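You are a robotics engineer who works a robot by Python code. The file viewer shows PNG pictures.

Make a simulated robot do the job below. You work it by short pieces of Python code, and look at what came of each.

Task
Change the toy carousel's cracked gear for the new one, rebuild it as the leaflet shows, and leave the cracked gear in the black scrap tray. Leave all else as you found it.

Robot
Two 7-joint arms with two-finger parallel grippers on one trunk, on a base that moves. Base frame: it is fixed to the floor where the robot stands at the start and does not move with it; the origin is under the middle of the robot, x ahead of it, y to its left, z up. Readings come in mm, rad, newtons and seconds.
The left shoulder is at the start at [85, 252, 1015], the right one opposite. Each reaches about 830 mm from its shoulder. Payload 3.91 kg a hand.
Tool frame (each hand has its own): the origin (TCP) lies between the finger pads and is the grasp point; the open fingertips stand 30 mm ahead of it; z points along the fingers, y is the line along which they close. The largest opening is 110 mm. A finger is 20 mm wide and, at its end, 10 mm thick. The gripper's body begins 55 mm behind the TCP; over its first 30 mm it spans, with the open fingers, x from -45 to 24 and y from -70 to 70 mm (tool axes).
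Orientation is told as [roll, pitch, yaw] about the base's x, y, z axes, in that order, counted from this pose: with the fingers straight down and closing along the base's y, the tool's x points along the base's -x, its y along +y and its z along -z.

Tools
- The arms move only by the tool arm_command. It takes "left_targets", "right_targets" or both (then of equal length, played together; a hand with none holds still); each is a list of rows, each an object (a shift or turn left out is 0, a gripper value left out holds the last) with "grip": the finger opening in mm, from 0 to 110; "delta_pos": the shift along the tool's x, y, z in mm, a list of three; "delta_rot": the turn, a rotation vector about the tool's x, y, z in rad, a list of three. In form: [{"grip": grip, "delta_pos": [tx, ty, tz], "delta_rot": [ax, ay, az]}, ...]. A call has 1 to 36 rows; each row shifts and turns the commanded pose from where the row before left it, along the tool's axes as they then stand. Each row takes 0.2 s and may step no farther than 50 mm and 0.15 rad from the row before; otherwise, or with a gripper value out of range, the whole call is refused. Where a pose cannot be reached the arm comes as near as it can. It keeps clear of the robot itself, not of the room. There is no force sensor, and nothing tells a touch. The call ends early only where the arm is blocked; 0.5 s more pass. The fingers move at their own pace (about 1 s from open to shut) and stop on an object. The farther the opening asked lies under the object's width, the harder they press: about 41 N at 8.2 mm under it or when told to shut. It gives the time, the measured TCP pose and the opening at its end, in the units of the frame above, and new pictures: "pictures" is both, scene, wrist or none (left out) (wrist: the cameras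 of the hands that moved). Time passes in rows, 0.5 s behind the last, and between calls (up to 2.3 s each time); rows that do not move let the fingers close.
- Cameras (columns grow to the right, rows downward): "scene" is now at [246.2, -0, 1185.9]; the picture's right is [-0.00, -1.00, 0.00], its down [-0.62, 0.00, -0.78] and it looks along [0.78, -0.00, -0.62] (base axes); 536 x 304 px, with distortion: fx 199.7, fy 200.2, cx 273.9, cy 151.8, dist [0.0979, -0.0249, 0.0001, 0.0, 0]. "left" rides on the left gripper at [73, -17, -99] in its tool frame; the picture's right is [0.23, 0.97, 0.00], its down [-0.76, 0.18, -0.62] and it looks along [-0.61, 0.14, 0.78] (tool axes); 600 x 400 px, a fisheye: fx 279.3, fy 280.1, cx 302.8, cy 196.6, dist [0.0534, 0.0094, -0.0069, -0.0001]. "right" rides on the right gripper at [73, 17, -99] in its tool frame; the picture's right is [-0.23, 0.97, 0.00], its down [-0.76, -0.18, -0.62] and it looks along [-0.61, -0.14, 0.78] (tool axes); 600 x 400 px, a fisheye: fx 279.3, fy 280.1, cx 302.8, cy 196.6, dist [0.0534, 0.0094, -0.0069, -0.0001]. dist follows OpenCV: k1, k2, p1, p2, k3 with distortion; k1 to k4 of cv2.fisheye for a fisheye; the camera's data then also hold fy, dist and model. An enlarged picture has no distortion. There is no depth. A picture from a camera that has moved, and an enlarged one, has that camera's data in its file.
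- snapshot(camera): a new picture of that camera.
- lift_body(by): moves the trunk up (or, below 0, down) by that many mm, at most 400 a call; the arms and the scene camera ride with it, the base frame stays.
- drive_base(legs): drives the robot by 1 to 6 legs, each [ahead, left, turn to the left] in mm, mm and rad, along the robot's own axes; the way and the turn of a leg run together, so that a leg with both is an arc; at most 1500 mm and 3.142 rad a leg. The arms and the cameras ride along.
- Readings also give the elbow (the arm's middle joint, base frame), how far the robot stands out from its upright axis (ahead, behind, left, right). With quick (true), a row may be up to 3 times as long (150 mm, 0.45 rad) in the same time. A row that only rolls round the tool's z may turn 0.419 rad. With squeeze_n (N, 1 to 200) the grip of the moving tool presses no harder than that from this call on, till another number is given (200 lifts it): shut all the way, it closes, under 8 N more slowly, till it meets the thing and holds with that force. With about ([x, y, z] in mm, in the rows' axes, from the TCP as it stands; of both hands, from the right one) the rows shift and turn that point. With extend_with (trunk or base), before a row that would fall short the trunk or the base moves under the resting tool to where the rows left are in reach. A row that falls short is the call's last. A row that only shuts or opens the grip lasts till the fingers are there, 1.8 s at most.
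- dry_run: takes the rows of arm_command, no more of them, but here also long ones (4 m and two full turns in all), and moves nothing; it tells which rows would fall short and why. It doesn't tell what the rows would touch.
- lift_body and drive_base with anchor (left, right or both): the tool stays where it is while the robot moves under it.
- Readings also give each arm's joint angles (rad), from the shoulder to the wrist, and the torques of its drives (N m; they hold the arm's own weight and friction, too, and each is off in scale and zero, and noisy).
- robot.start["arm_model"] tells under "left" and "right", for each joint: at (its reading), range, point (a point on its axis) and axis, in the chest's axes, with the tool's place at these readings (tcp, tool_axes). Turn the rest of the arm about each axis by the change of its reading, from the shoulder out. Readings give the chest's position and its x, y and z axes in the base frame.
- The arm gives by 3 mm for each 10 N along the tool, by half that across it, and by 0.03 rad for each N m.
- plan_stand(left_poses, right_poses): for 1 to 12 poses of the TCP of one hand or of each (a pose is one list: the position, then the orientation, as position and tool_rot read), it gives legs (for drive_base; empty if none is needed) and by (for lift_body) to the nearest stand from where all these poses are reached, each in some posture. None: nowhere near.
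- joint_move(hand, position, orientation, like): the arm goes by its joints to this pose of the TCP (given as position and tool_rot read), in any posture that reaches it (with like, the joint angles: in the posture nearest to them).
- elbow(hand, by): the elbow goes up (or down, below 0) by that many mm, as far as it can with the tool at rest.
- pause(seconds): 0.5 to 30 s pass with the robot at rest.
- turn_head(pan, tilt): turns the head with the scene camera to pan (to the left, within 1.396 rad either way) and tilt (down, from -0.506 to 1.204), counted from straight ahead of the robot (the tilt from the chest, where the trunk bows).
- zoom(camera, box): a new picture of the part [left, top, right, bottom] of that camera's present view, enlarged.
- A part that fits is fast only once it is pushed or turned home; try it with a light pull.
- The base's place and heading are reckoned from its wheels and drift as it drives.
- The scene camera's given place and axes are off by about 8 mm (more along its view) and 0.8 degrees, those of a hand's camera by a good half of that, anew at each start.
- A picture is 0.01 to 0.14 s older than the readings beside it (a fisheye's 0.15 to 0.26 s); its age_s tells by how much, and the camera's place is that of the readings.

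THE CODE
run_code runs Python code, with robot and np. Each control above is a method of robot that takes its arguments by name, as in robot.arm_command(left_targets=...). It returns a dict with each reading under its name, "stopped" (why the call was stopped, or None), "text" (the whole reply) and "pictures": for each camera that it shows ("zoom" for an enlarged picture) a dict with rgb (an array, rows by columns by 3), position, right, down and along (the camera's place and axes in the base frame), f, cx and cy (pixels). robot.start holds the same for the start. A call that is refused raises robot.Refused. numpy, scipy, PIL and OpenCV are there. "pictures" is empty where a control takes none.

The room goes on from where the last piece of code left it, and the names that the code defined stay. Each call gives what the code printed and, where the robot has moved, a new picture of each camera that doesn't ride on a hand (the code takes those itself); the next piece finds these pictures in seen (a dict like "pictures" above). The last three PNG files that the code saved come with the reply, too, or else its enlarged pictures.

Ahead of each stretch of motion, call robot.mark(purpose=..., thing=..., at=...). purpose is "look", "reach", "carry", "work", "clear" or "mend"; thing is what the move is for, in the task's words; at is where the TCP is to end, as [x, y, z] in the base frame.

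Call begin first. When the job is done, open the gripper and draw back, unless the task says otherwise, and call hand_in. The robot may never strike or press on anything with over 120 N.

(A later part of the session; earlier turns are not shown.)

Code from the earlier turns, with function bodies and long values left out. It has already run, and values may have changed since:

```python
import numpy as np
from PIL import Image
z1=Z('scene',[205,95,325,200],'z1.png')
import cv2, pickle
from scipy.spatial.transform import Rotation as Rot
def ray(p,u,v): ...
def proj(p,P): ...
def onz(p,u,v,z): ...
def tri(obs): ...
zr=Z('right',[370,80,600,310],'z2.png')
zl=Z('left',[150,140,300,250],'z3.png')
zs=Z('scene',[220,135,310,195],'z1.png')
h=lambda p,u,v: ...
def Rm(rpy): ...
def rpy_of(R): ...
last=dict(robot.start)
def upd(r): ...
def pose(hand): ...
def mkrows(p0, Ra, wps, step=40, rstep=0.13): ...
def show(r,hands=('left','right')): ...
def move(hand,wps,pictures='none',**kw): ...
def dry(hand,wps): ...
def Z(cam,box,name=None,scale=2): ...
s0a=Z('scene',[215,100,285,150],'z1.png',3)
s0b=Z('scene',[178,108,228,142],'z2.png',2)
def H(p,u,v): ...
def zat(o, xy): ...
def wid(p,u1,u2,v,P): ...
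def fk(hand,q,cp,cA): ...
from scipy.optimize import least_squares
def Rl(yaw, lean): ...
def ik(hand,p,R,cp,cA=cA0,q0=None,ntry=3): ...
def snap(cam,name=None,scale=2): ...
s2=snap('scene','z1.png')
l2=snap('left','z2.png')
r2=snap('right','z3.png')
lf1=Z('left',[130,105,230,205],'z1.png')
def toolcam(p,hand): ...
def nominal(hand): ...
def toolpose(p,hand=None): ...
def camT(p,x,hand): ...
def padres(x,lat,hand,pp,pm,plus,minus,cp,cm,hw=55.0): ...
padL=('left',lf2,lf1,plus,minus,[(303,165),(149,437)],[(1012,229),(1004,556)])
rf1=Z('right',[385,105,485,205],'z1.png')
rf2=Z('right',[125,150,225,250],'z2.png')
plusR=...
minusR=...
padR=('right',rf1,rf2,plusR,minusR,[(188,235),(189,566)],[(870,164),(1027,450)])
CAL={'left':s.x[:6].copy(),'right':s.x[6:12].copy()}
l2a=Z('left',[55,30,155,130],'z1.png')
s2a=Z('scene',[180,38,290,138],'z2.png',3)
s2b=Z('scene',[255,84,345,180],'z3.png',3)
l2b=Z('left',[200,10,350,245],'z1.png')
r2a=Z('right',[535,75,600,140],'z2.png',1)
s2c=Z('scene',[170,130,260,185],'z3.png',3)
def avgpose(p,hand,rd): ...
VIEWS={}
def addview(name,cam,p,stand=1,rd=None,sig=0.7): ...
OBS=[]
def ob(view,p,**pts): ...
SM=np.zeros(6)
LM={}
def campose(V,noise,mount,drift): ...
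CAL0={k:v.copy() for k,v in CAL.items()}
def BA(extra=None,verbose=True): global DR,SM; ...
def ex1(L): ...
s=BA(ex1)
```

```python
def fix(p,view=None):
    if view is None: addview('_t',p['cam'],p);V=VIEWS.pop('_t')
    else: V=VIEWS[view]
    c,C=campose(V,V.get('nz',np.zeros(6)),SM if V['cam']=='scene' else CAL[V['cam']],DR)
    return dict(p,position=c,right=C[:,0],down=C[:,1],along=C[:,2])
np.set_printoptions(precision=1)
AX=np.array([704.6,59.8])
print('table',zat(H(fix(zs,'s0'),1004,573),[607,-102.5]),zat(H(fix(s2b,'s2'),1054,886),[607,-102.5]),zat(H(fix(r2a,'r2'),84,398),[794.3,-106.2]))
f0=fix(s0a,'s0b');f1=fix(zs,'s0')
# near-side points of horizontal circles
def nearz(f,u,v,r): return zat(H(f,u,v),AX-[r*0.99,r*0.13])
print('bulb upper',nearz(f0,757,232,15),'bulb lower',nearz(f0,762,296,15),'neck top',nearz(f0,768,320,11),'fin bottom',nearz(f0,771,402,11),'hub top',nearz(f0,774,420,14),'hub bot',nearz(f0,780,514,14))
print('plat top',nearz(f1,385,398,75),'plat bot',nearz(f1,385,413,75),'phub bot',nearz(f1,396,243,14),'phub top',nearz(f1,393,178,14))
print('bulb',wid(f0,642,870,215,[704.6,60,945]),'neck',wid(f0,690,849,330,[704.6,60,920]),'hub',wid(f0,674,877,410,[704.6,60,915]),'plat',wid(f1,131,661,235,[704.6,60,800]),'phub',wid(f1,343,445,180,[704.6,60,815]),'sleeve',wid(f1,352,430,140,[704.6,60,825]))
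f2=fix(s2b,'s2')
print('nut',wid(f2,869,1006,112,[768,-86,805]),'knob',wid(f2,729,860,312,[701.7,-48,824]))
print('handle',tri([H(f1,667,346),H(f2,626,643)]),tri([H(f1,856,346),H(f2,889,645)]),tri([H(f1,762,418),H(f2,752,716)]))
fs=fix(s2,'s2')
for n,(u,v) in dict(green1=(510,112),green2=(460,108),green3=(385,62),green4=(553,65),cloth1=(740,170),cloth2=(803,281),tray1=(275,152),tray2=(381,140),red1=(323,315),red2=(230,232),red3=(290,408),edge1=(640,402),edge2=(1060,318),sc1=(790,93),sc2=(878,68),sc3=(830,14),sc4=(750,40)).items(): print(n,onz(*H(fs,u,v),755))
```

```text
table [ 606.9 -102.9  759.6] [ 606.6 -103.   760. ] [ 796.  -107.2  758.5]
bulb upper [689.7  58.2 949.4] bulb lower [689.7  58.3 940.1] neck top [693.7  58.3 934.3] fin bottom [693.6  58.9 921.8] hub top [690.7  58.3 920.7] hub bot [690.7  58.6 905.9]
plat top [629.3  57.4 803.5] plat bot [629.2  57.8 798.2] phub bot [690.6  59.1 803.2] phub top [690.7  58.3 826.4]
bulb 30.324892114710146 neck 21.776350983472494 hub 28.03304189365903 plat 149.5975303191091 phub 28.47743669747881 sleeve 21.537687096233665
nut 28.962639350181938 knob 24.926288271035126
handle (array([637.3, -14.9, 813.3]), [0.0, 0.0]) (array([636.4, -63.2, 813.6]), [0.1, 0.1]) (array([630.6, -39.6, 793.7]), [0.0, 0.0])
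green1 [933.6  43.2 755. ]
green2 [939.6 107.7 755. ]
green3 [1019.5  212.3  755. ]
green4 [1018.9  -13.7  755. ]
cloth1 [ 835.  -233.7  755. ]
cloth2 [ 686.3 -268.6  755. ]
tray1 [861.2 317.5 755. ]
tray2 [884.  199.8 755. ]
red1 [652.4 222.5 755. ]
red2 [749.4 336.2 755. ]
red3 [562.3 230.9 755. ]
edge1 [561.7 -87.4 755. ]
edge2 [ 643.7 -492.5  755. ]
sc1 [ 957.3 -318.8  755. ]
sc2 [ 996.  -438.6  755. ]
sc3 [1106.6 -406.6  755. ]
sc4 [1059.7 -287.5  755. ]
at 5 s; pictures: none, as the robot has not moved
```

```python
T=759.5
def ortho(f,z,x0,x1,y0,y1,res=1.0,grid=50,name=None,marks=()):
    xs=np.arange(x1,x0,-res);ys=np.arange(y1,y0,-res)
    X,Y=np.meshgrid(xs,ys,indexing='ij');P=np.stack([X.ravel(),Y.ravel(),np.full(X.size,z)],1)
    uv=proj(f,P).astype(np.float32).reshape(X.shape+(2,))
    im=cv2.remap(np.ascontiguousarray(f['rgb']),uv[...,0],uv[...,1],cv2.INTER_CUBIC)
    im=np.clip(im.astype(float)*(110/max(im[im>0].mean(),1)),0,255).astype(np.uint8)
    px=lambda x,y:(int(round((y1-y)/res)),int(round((x1-x)/res)))
    if grid:
        for x in np.arange(np.ceil(x0/grid)*grid,x1,grid):
            cv2.line(im,px(x,y1),px(x,y0),(255,255,255),1);cv2.putText(im,'%d'%x,(2,px(x,0)[1]-2),0,.4,(255,255,0),1)
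        for y in np.arange(np.ceil(y0/grid)*grid,y1,grid):
            cv2.line(im,px(x0,y),px(x1,y),(255,255,255),1);cv2.putText(im,'%d'%y,(px(0,y)[0]+2,12),0,.4,(255,255,0),1)
    for x,y,rr in marks: cv2.circle(im,px(x,y),int(round(rr/res)),(0,255,0),1,cv2.LINE_AA)
    if name: Image.fromarray(im).save(name)
    return im
mk=[(780,260,76),(910,-135,80),(850,-15,28),(885,70,11),(835,110,15),(850,165,15),(720,-165,15)]
ortho(fix(s2,'s2'),T,520,1130,-500,450,0.8,name='z1.png',marks=mk)
ortho(fix(l2,'l2'),T,600,1030,0,450,0.6,name='z2.png',marks=mk)
V0=Rl(0,0)
w=[dict(p=[716,165,1004],R=V0,g=55),dict(p=[*AX,1006]),dict(p=[*AX,960],step=25)]
dry('left',w)
```

```text
every row is in reach
at 5 s; pictures: scene, z1.png, z2.png
```

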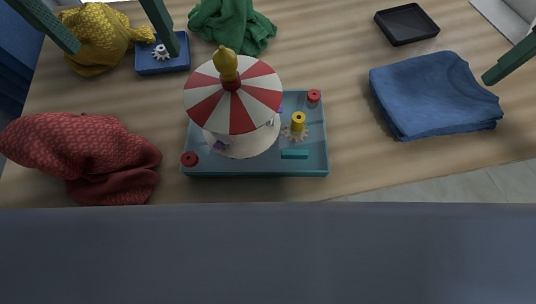

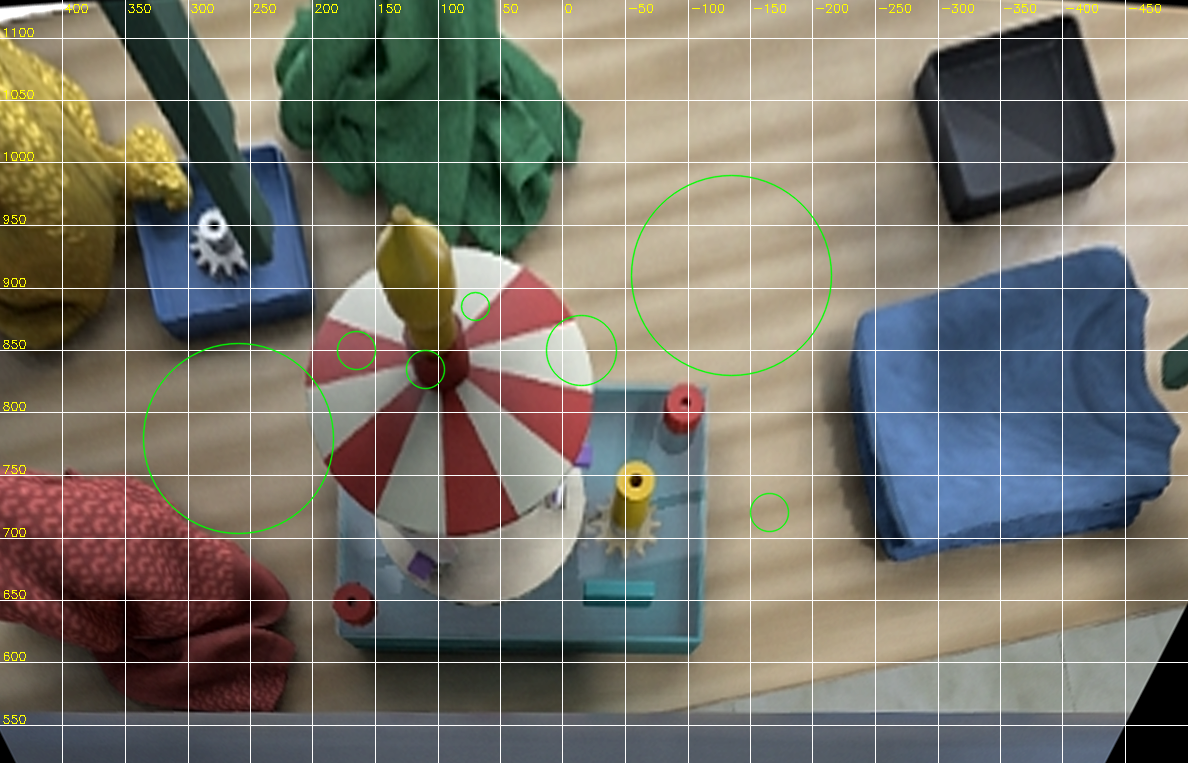

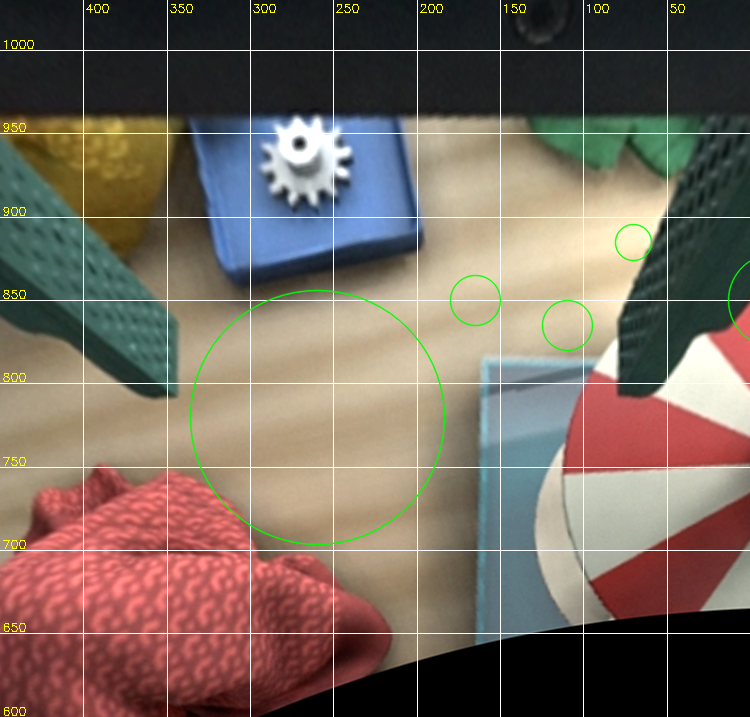

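```python
robot.mark(purpose='reach',thing='finial (top knob of the carousel)',at=[704.6,59.8,960])
w=[dict(p=[716,165,1004],R=V0,g=55),dict(p=[*AX,1006]),dict(p=[*AX,960],step=25)]
r=move('left',w)
l3=snap('left','z1.png');print(avgpose(l3,'left',last)[0])
l3a=Z('left',[200,100,400,260],'z2.png')
print(proj(fix(l3a),[LM['tip']])*2+.5)
```

```text
left [704.8, 58.3, 961.8] [0.001, 0.0, 0.002] w 55.1 q [2.464, 0.421, -1.473, 1.92, -1.251, 1.681, -1.611] el [660.8, 359.0, 1107.5]
stopped None t 6.8 chest [344.6, 0.6, 1027.3]
[705.   58.4 961.3]
[[712.3 651.4]]
at 7 s; pictures: scene, z1.png, z2.png
```

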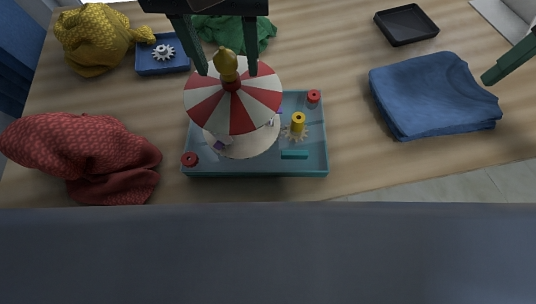

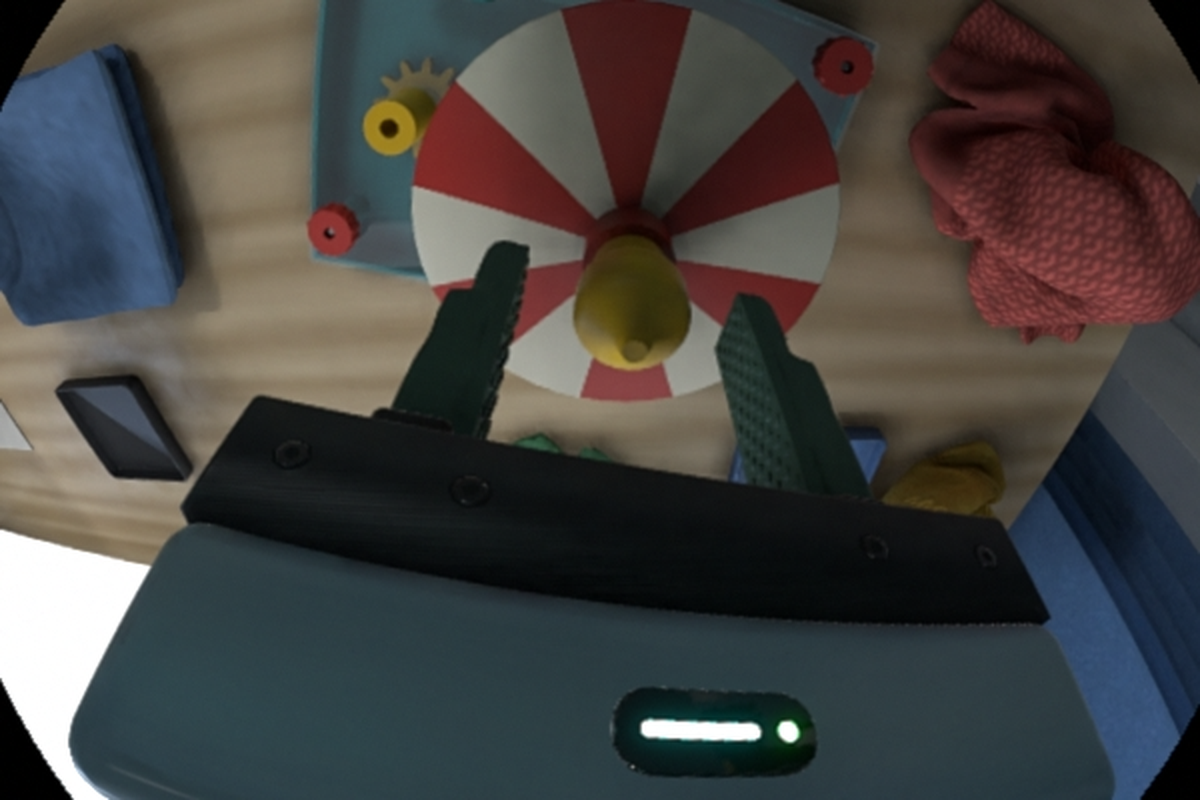

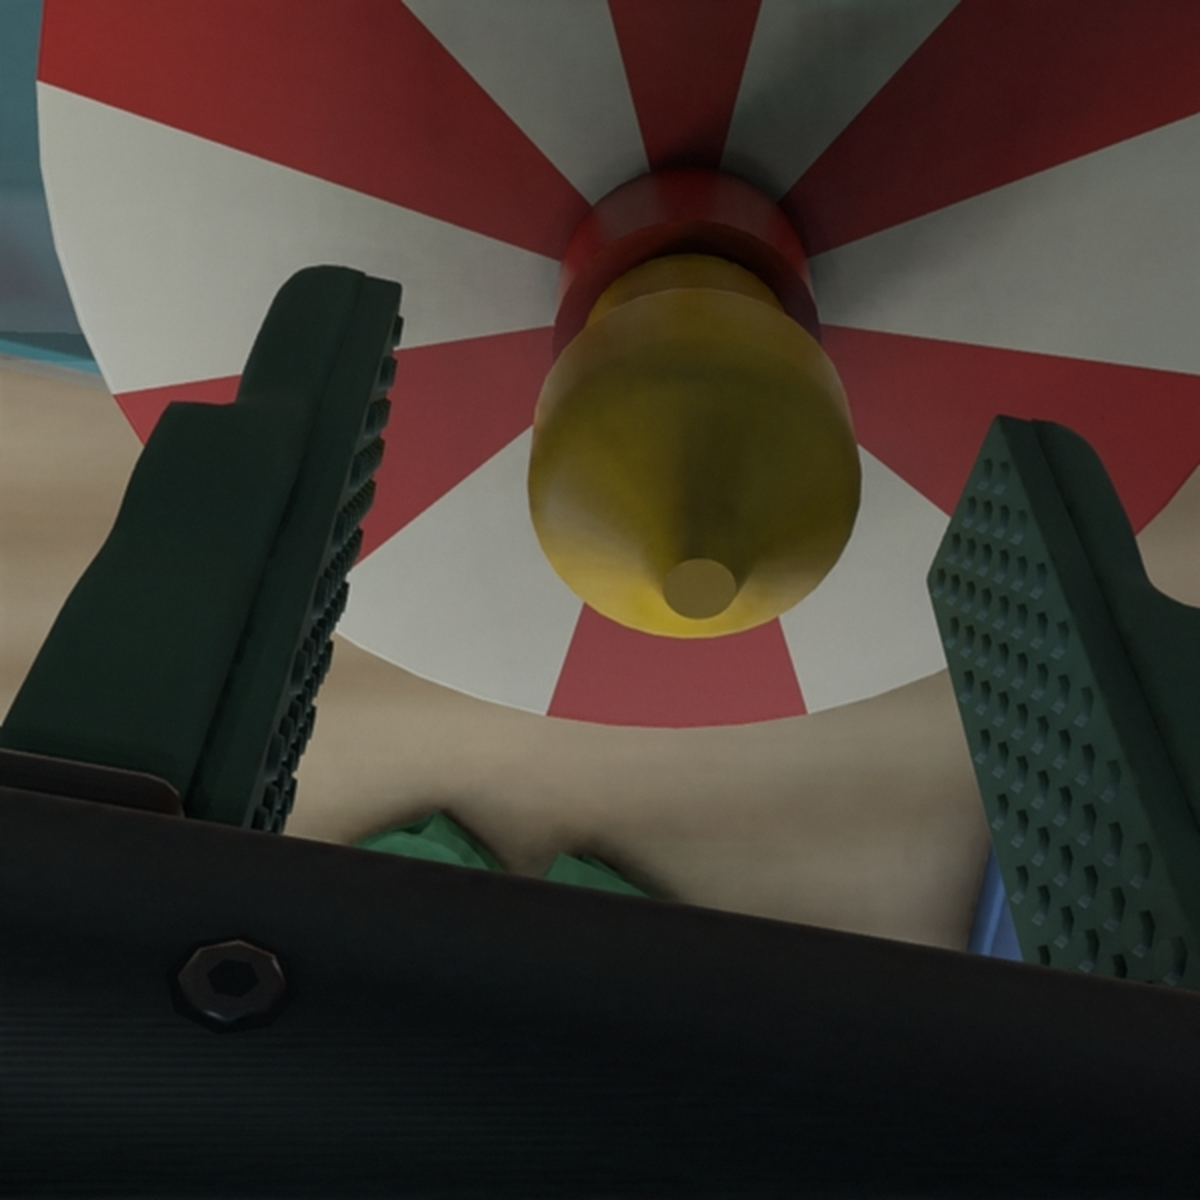

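```python
print(l3['age_s'],l3a['age_s'])
l3=snap('left');l3a=Z('left',[200,100,400,260],'z2.png');l3b=Z('left',[140,0,460,140],'z1.png')
print(l3['age_s'],avgpose(l3,'left',last)[0],toolpose(l3)[0])
print(proj(fix(l3a),[LM['tip'],LM['c0'],LM['c270']])*2+.5)
print(robot.snapshot(camera='left').keys())
```

```text
0.247 0.247
0.247 [705.   58.4 961.3] [705.3  58.4 960.9]
[[712.3 651.4]
 [547.9 747.2]
 [ 25.4 108.4]]
dict_keys(['stopped', 'text', 'taken', 'pictures'])
at 7 s; pictures: z2.png, z1.png
```

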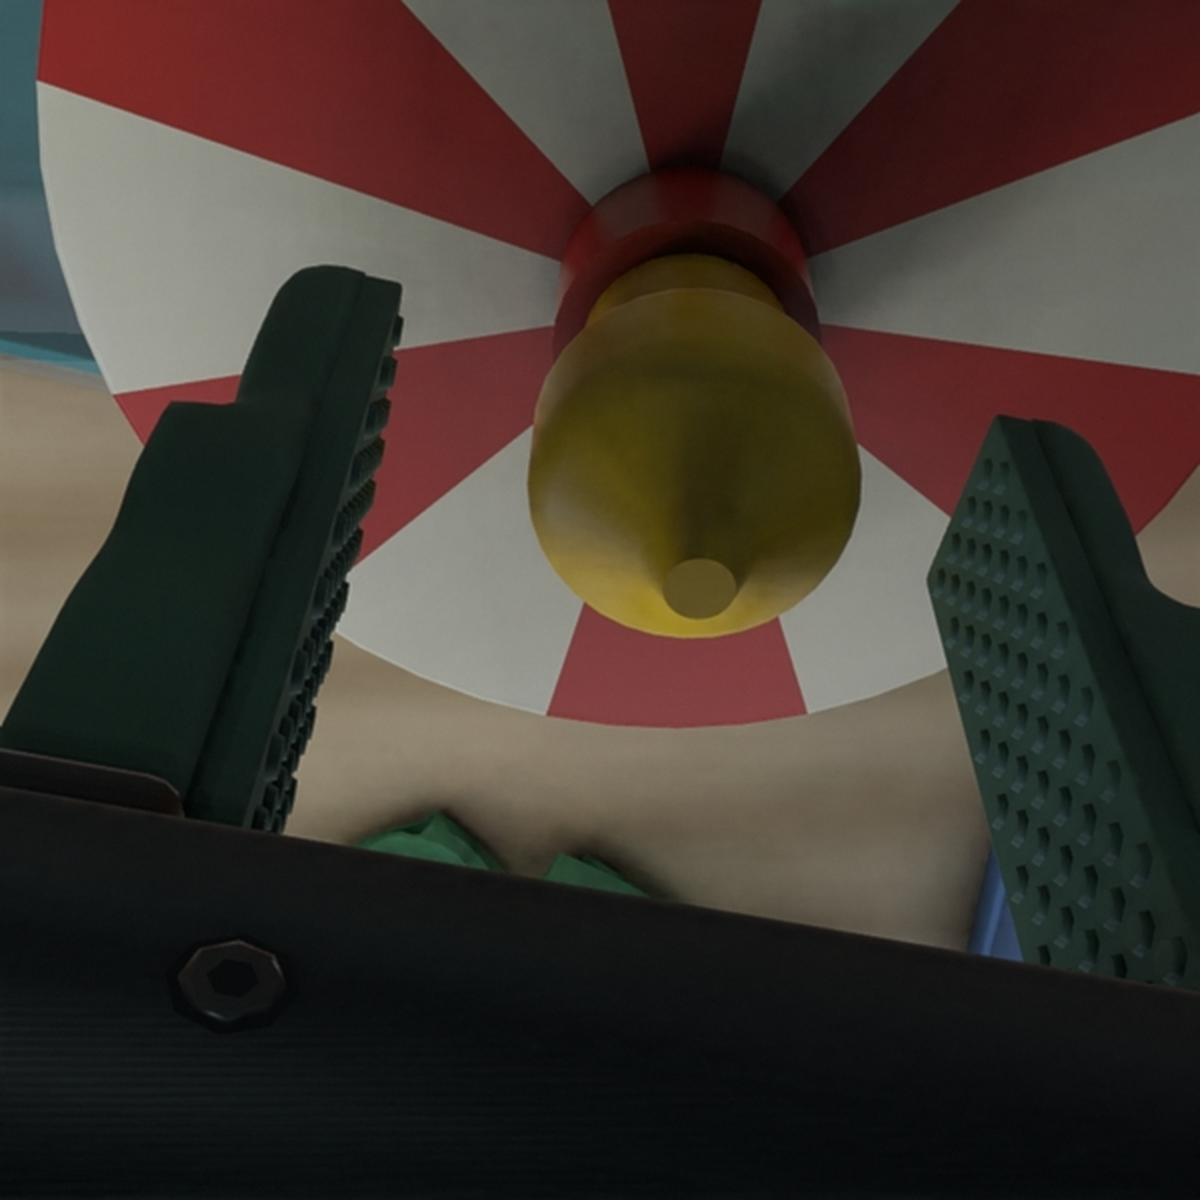

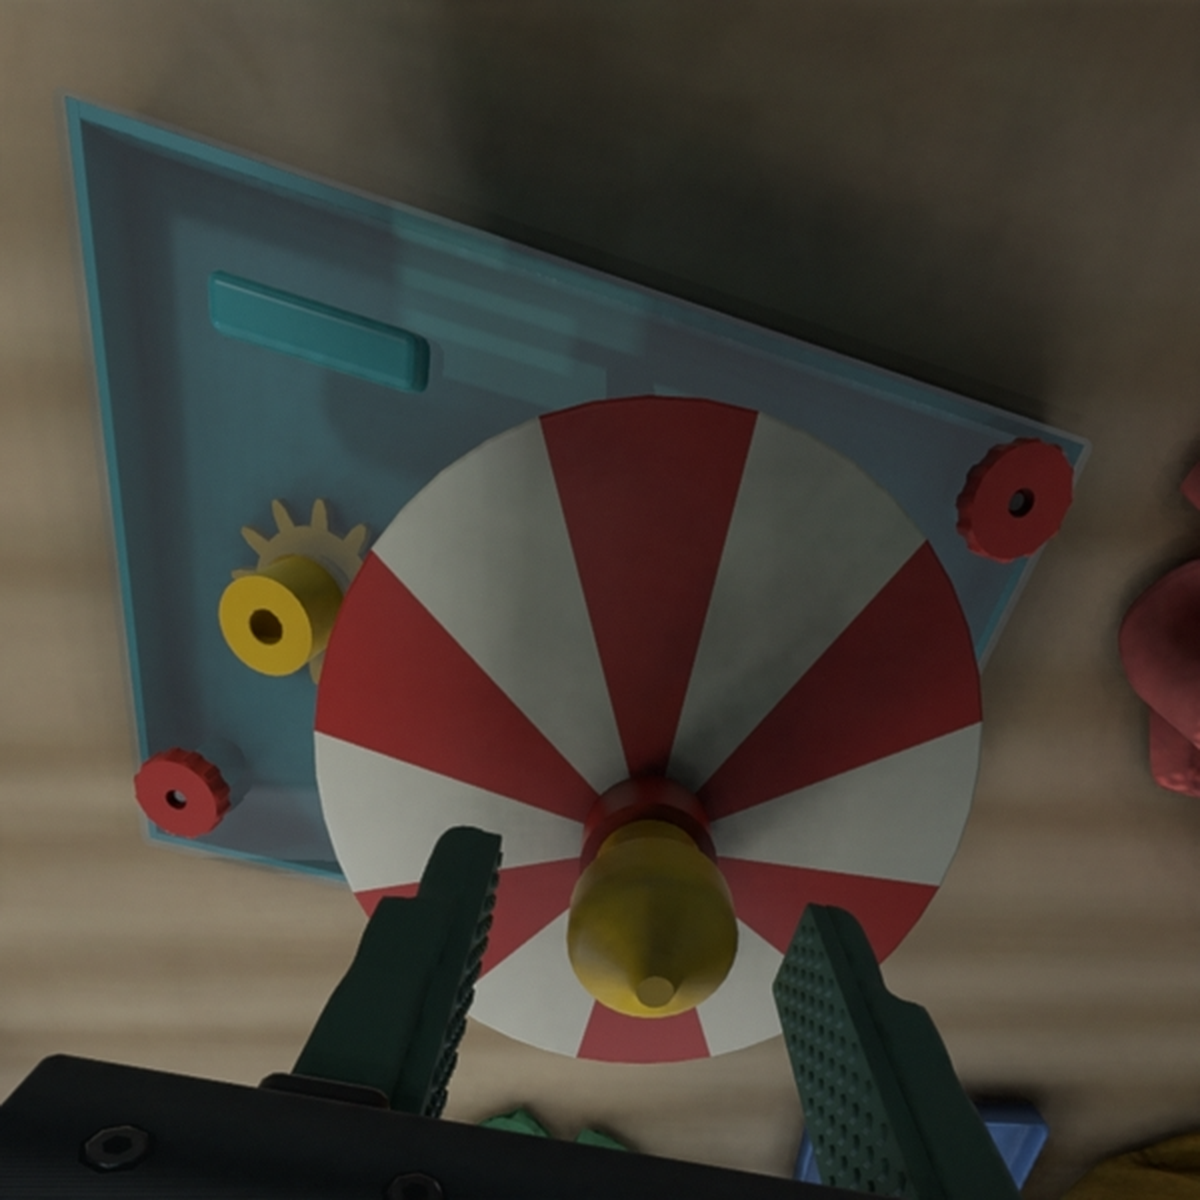

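```python
def camdir(p,u,v):
    _,uu,vv=H(p,u,v)
    return ray(dict(p,position=np.zeros(3),right=np.eye(3)[0],down=np.eye(3)[1],along=np.eye(3)[2]),uu,vv)[1]
def pnp(hand,obs,P0=None,R0_=None,rs=0.003,L=None):
    # obs: list of (pic,{name:(u,v)}); returns the tool pose that the landmarks give
    L=L or LM
    if P0 is None: P0,R0_=avgpose(obs[0][0],hand,last)
    V=dict(cam=hand,P=P0,R=R0_,stand=1)
    D=[(L[k],camdir(p,*uv)) for p,d in obs for k,uv in d.items()]
    def f(x):
        c,C=campose(V,x,CAL[hand],None);o=[]
        for X,d in D:
            e=C.T@(X-c);o.append((e/np.linalg.norm(e)-d)/0.0012)
        return np.r_[np.concatenate(o),x[3:]/rs,x[:3]/20]
    s=least_squares(f,np.zeros(6),x_scale=[1,1,1,.003,.003,.003]);R=Rot.from_rotvec(s.x[3:]).as_matrix()@R0_
    print('pnp',P0+s.x[:3],'rot',(rpy_of(R)*1000).round(1),'shift',s.x[:3],'res',np.linalg.norm(s.fun[:-6].reshape(-1,3),axis=1).round(1))
    return P0+s.x[:3],R
o3=[(l3a,dict(tip=(700,588),c0=(546,715),c30=(807,713),c270=(37,81),c300=(112,394))),(l3b,dict(nutA=(1021,503),nutB=(176,798),knob=(266,626),c210=(540,418),c180=(758,412),c150=(927,540),c120=(981,722),c90=(938,886),c240=(371,551),wNR=(66,97),wFR=(148,836)))]
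pnp('left',o3)
r=upd(robot.pause(seconds=0.5));show(r,('left',))
l3=snap('left');l3a=Z('left',[200,100,400,260],'z2.png')
print(proj(fix(l3a),[LM['tip'],LM['c0'],LM['c270']])*2+.5,avgpose(l3,'left',last)[0])
```

```text
pnp [706.2  59.3 968.2] rot [-1.3  3.9  1.2] shift [1.1 1.  6.9] res [0.7 0.5 2.5 0.6 1.  1.6 1.3 1.1 0.9 1.3 1.3 0.5 2.  0.5 1.3 0.6]
left [704.6, 58.5, 962.1] [-0.001, 0.0, 0.002] w 55.1 q [2.464, 0.421, -1.471, 1.92, -1.251, 1.681, -1.611] el [660.8, 359.0, 1107.5]
stopped None t 7.3 chest [344.5, 0.7, 1027.3]
[[709.1 650.5]
 [547.3 746.8]
 [ 25.9 109.1]] [704.8  58.5 961.7]
at 7 s; pictures: scene, z2.png
```

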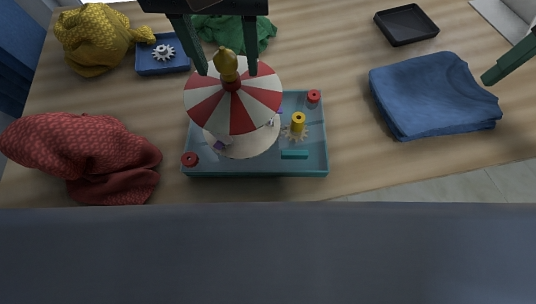

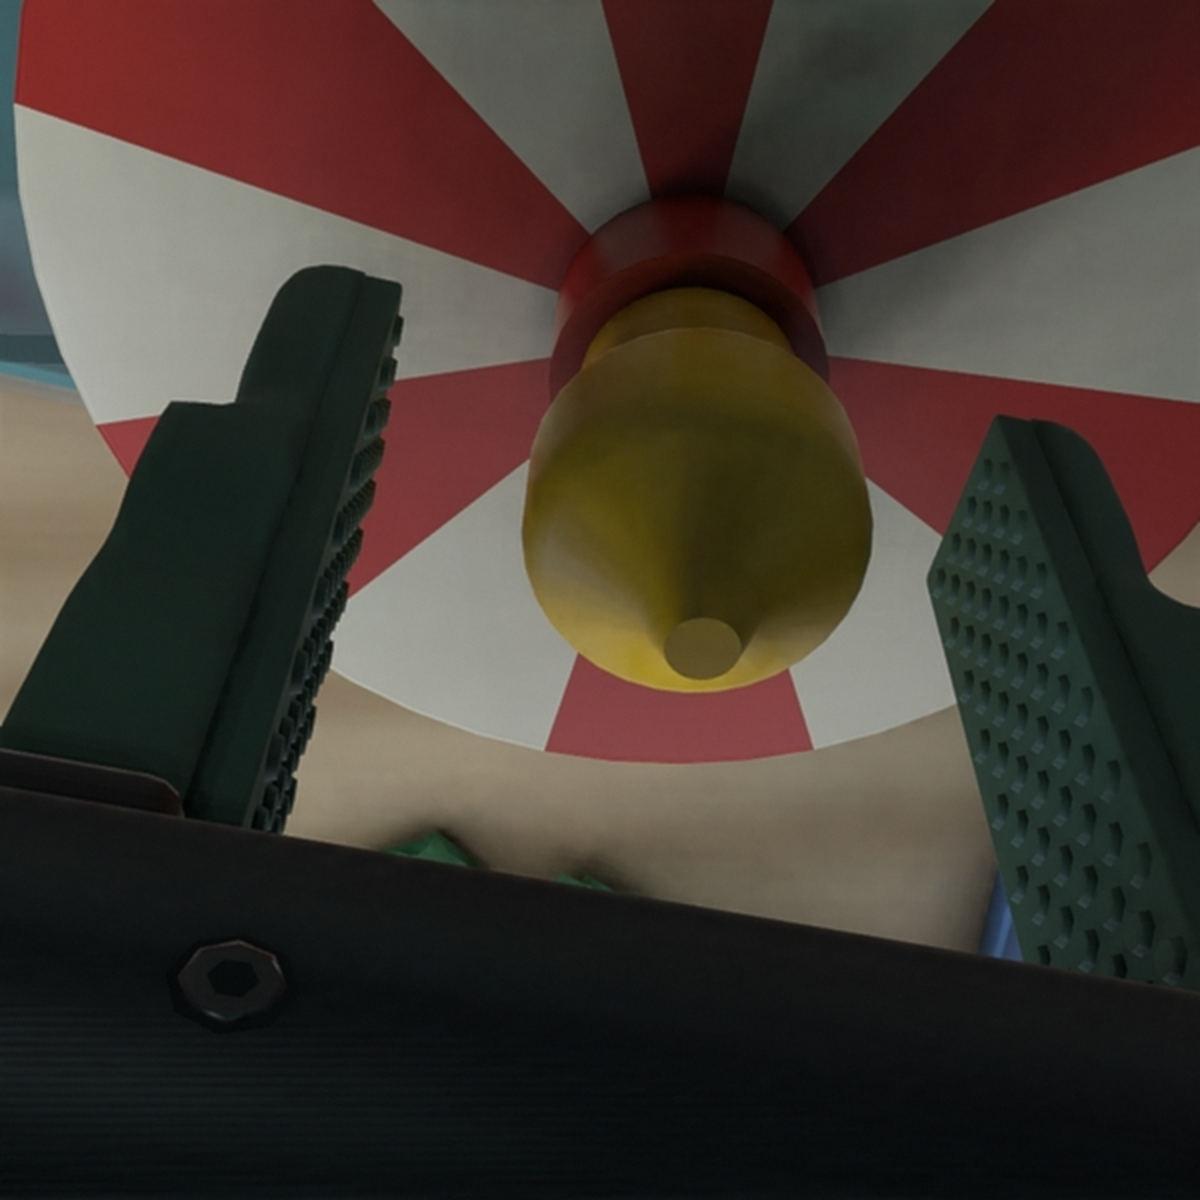

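```python
CMD={}
def sync(hand,P=None,R=None):
    if P is None: P,R=avgpose(snap(hand),hand,last)
    CMD[hand]=(np.array(P,float),R)
def endpose(p,R,rows):
    for w in rows:
        p=p+R@np.array(w.get('delta_pos',[0,0,0]));R=R@Rot.from_rotvec(w.get('delta_rot',[0,0,0])).as_matrix()
    return p,R
def mkrows(p0,Ra,wps,step=40,rstep=0.13):
    rows=[];p=p0.copy();R=Ra.copy()
    for w in wps:
        if not any(k in w for k in('p','R','d','rv')):
            for i in range(w.get('n',1)): rows.append({'grip':float(w['g'])} if 'g' in w else {'delta_pos':[0.,0.,0.]})
            continue
        p1=p+np.array(w['d'],float) if 'd' in w else np.array(w.get('p',p),float);R1=w.get('R',R)
        rv=Rot.from_matrix(R.T@R1).as_rotvec() if 'rv' not in w else np.array(w['rv'],float)
        n=max(1,int(np.ceil(np.linalg.norm(p1-p)/w.get('step',step)-1e-6)),int(np.ceil(np.linalg.norm(rv)/w.get('rstep',rstep)-1e-6)),w.get('n',1))
        dp=(p1-p)/n;dR=Rot.from_rotvec(rv/n).as_matrix()
        for i in range(n):
            row={'delta_pos':[float(x) for x in R.T@dp],'delta_rot':[float(x) for x in rv/n]}
            if 'g' in w: row['grip']=float(w['g'])
            rows.append(row);R=R@dR;p=p+dp
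    return rows
EST={}
def move(hand,wps,still=1,**kw):
    p,R=CMD[hand];rows=mkrows(p,R,wps)+[{'delta_pos':[0.,0.,0.]}]*still
    r=upd(robot.arm_command(**{hand+'_targets':rows},**kw))
    CMD[hand]=endpose(p,R,rows)
    EST[hand]=avgpose(snap(hand),hand,last);P,Q=EST[hand]
    print(hand,'cmd',CMD[hand][0],'est',P,'err',P-CMD[hand][0],'rot err mrad',Rot.from_matrix(Q@CMD[hand][1].T).as_rotvec()*1000,'w',last[hand+'_grip_width'],'stopped',r['stopped'])
    print('   q',last[hand+'_joint angles'],'tau',last[hand+'_joint torques'],'chest',last['chest position'],'t',last['time'])
    if r['stopped'] or 'short' in r['text']: print(r['text'])
    return r
def dry(hand,wps):
    p,R=CMD[hand];rows=mkrows(p,R,wps,step=120,rstep=0.4)
    r=robot.dry_run(**{hand+'_targets':rows});print(r['text'])
sync('left',[704.8,58.7,961.5],avgpose(l3,'left',last)[1]);sync('right')
print(last['left_joint torques'])
sA=Z('scene',[170,20,340,185],None)
robot.mark(purpose='reach',thing='finial',at=[704.6,59.8,960.5])
r=move('left',[dict(p=[704.6,59.8,960.5],R=V0),dict(g=0)])
FIN_G=CMD['left'][0].copy()
l4a=Z('left',[200,100,400,260],'z1.png')
robot.mark(purpose='work',thing='finial',at=[704.6,59.8,965.5])
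r=move('left',[dict(d=[0,0,5],n=2)])
l4b=Z('left',[200,100,400,260],'z2.png')
sB=Z('scene',[170,20,340,185],'z3.png',3)
```

```text
[17.4, -0.04, 7.4, -3.39, 0.07, 0.0, -0.02]
left cmd [704.6  59.8 960.5] est [704.6  59.2 959.6] err [-0.  -0.6 -0.9] rot err mrad [-2.1 -0.5  1.5] w 27.6 stopped None
   q [2.461, 0.426, -1.471, 1.923, -1.253, 1.679, -1.613] tau [17.29, -0.23, 7.02, -3.11, 0.09, 0.48, -0.05] chest [344.5, 0.5, 1027.3] t 8.4
left cmd [704.6  59.8 965.5] est [704.5  61.2 960.5] err [-0.1  1.4 -5. ] rot err mrad [-0.1 -0.3  1.6] w 27.6 stopped None
   q [2.461, 0.428, -1.47, 1.927, -1.251, 1.682, -1.613] tau [21.64, 0.73, 10.84, -4.49, -0.01, 0.38, -0.09] chest [345.0, 0.7, 1027.2] t 9.3
at 9 s; pictures: scene, z1.png, z2.png, z3.png
```

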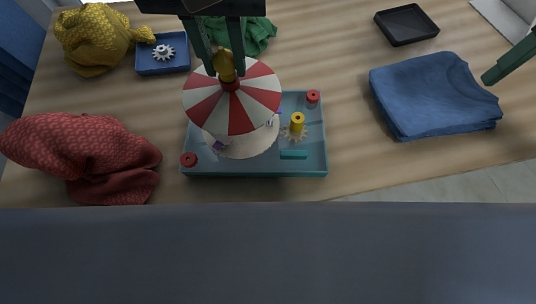

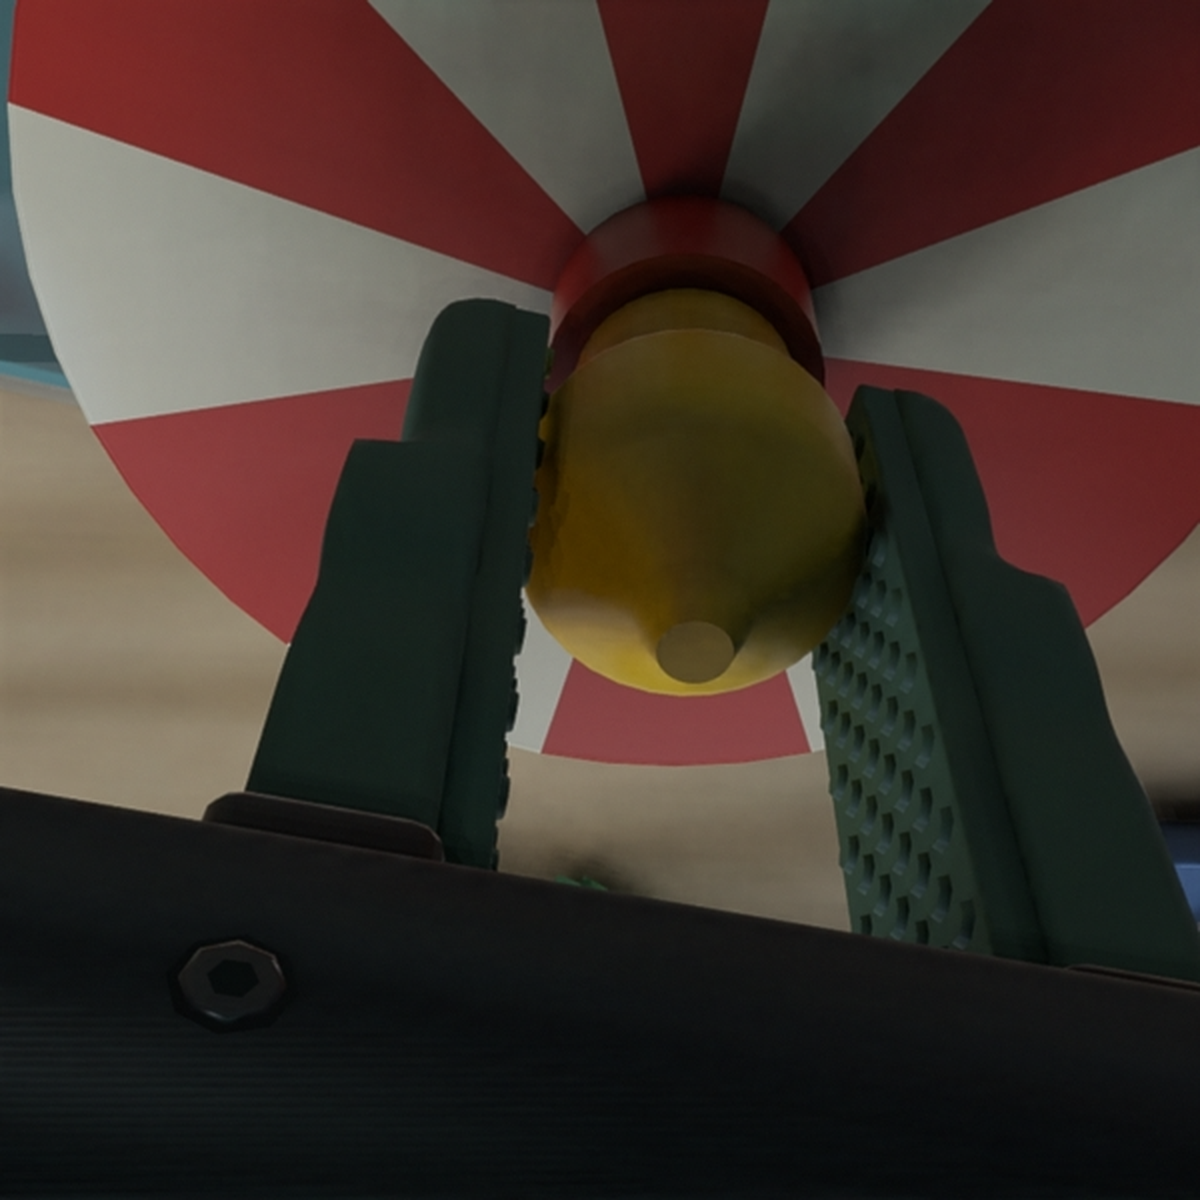

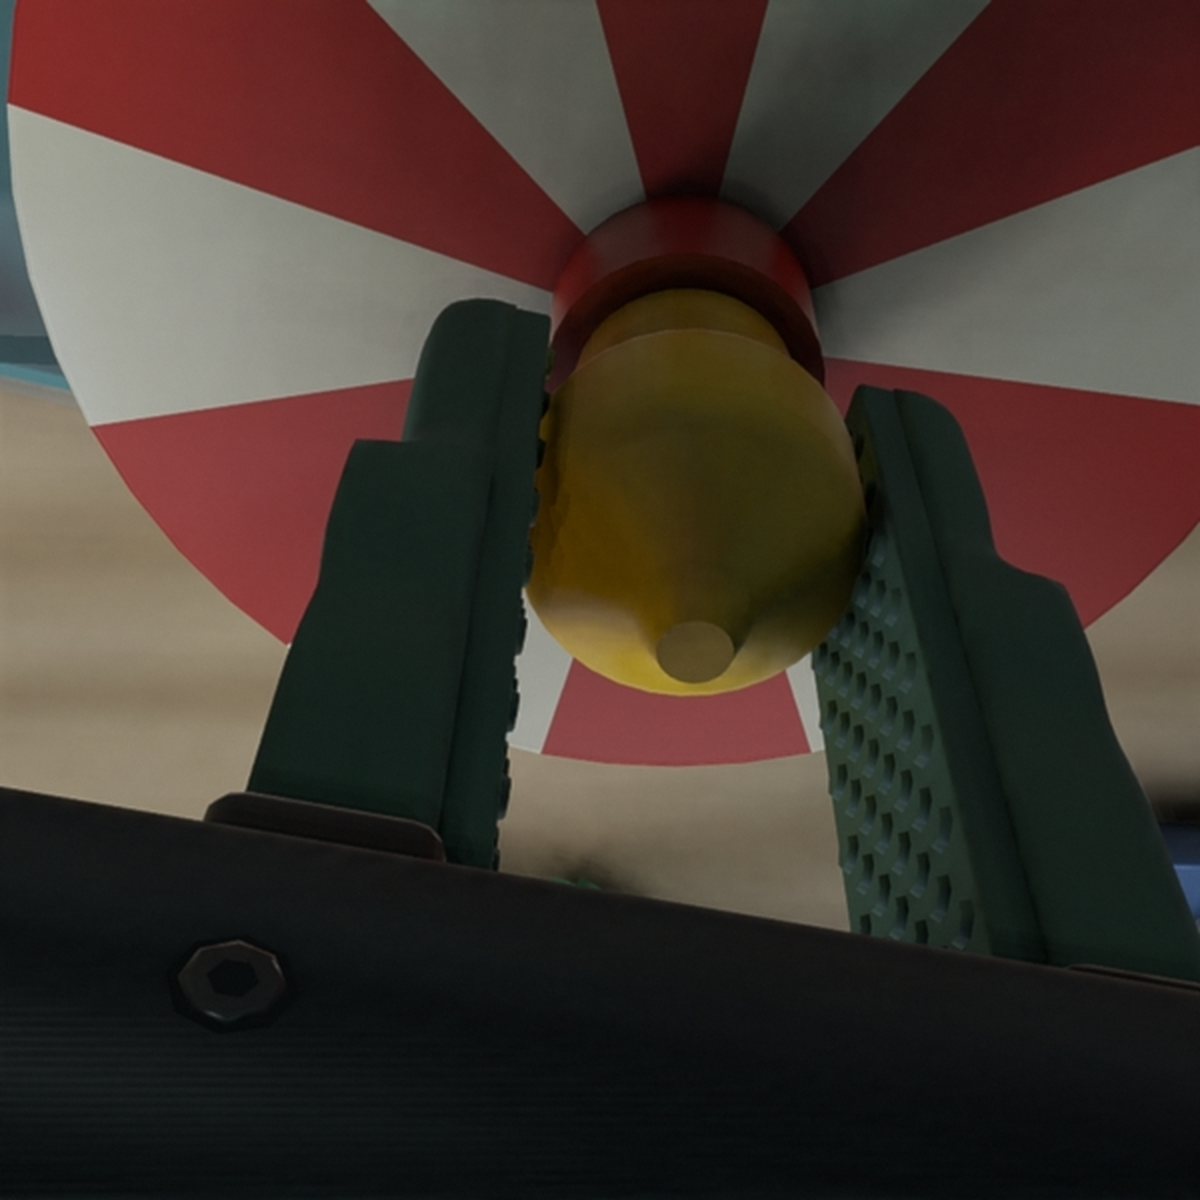

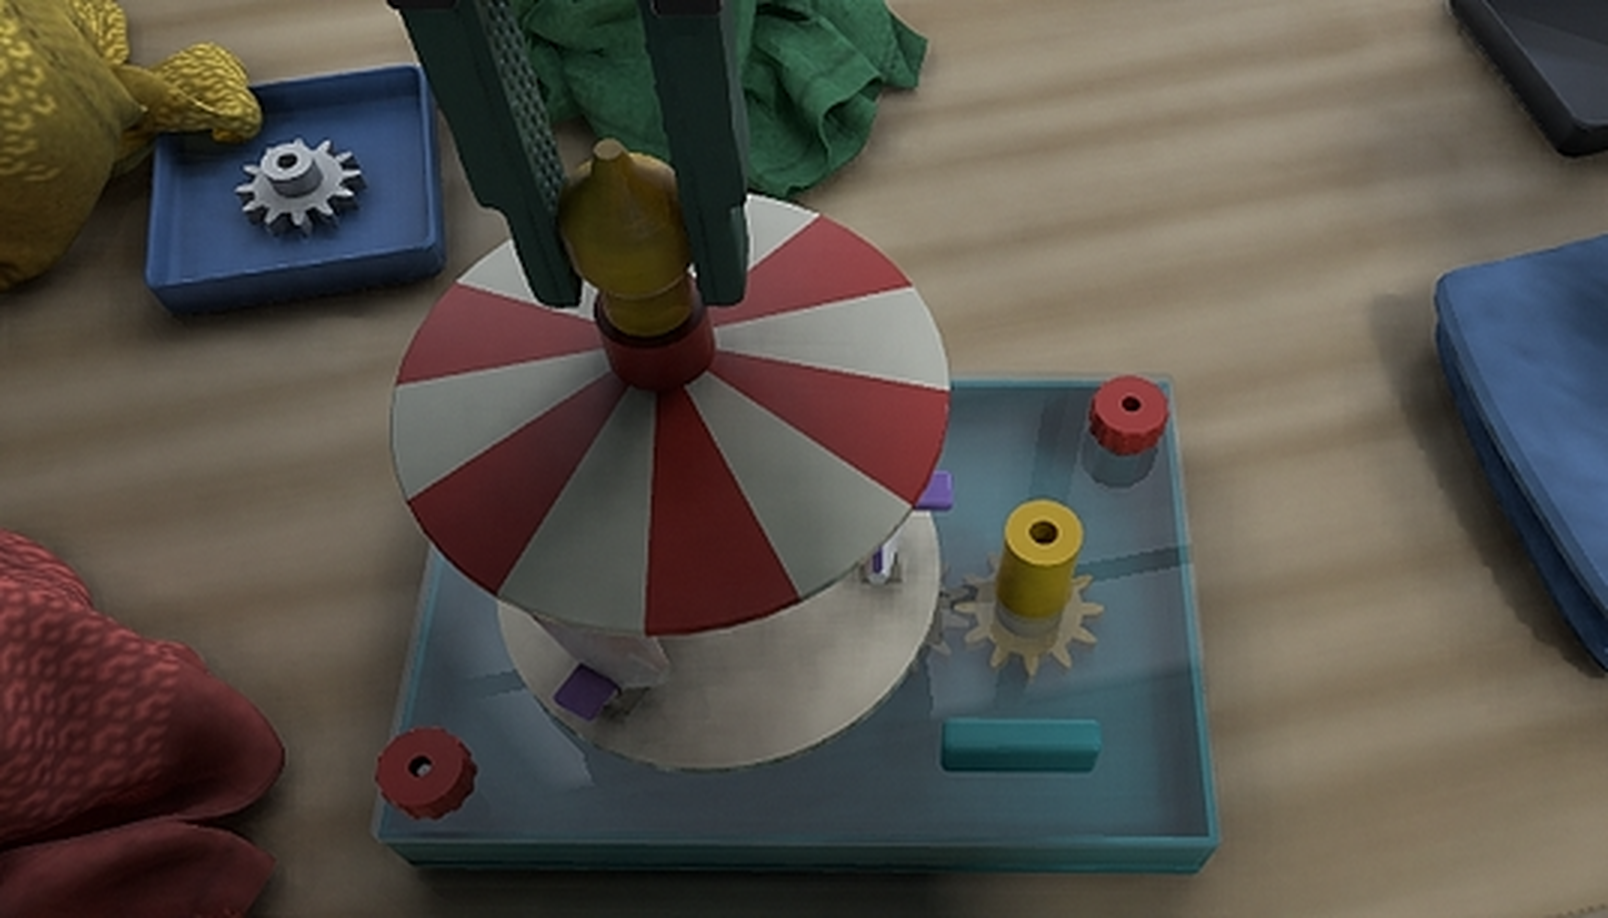

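```python
def shift(pa,pb,u,v,hw=18):
    s=pa.get('scale',3);a=cv2.cvtColor(pa['rgb'],cv2.COLOR_RGB2GRAY).astype(np.float32);b=cv2.cvtColor(pb['rgb'],cv2.COLOR_RGB2GRAY).astype(np.float32)
    u=int(u/s);v=int(v/s);t=a[v-hw:v+hw,u-hw:u+hw];Wm=np.array([[1,0,u-hw],[0,1,v-hw]],np.float32)
    try: cc,Wm=cv2.findTransformECC(t,b,Wm,cv2.MOTION_TRANSLATION,(3,100,1e-5),None,3)
    except Exception as e: return None
    return np.round([Wm[0,2]-(u-hw),Wm[1,2]-(v-hw),cc],2)
sA['scale']=3
np.set_printoptions(precision=2)
for n,uv in dict(gear=(298,185),cloth=(1450,290),green=(850,120),red=(270,780),nutA=(425,770),nutB=(1130,410),knob=(1043,540),NR=(1210,850),NL=(400,850),c180=(647,630),c270=(945,392),c90=(398,383)).items(): print(n,shift(sA,sB,*uv))
print(sA['f'],sA['position'],sB['position'])
```

```text
gear [-0.15 -0.12  1.  ]
cloth [0.29 0.   1.  ]
green [ 0.09 -0.01  0.91]
red [-0.13  0.28  1.  ]
nutA [-1.92  0.42  0.99]
nutB [-1.42  0.32  1.  ]
knob [-1.65  0.42  1.  ]
NR [-1.68  0.53  1.  ]
NL [-1.87  0.57  1.  ]
c180 [-2.21  0.42  0.97]
c270 [-2.04  0.3   1.  ]
c90 [-2.26  0.33  0.99]
382.5 [ 492.     0.4 1148.3] [ 492.6    0.4 1148.1]
at 9 s; pictures: none, as the robot has not moved
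```

```python
def chk(name=None):
    global sB
    sB=Z('scene',[170,20,340,185],name,3)
    print({n:(None if (x:=shift(sA,sB,*uv)) is None else x.tolist()) for n,uv in dict(cloth=(1450,290),nutA=(425,770),nutB=(1130,410),knob=(1043,540),NR=(1210,850),NL=(400,850)).items()})
robot.mark(purpose='work',thing='finial',at=[704.4,60.5,961.5])
r=move('left',[dict(d=[-0.2,0.7,-4],n=2),dict(rv=[0,0,-0.3],rstep=0.1)])
chk('z3.png')
l4c=Z('left',[200,100,400,260],'z2.png')
```

```text
left cmd [704.4  60.5 961.5] est [705.03  61.44 960.06] err [ 0.63  0.94 -1.44] rot err mrad [-1.06 -2.68 -9.79] w 27.6 stopped None
   q [2.492, 0.435, -1.504, 1.93, -1.236, 1.651, -1.333] tau [19.07, 0.68, 8.29, -3.08, 0.49, 0.5, 0.19] chest [345.0, 0.4, 1027.2] t 10.7
{'cloth': [0.03, -0.02, 1.0], 'nutA': [-2.57, -0.1, 0.99], 'nutB': [-1.74, 0.25, 1.0], 'knob': [-2.14, 0.25, 1.0], 'NR': [-2.35, 0.44, 1.0], 'NL': [-2.5, -0.03, 1.0]}
at 11 s; pictures: scene, z3.png, z2.png
```

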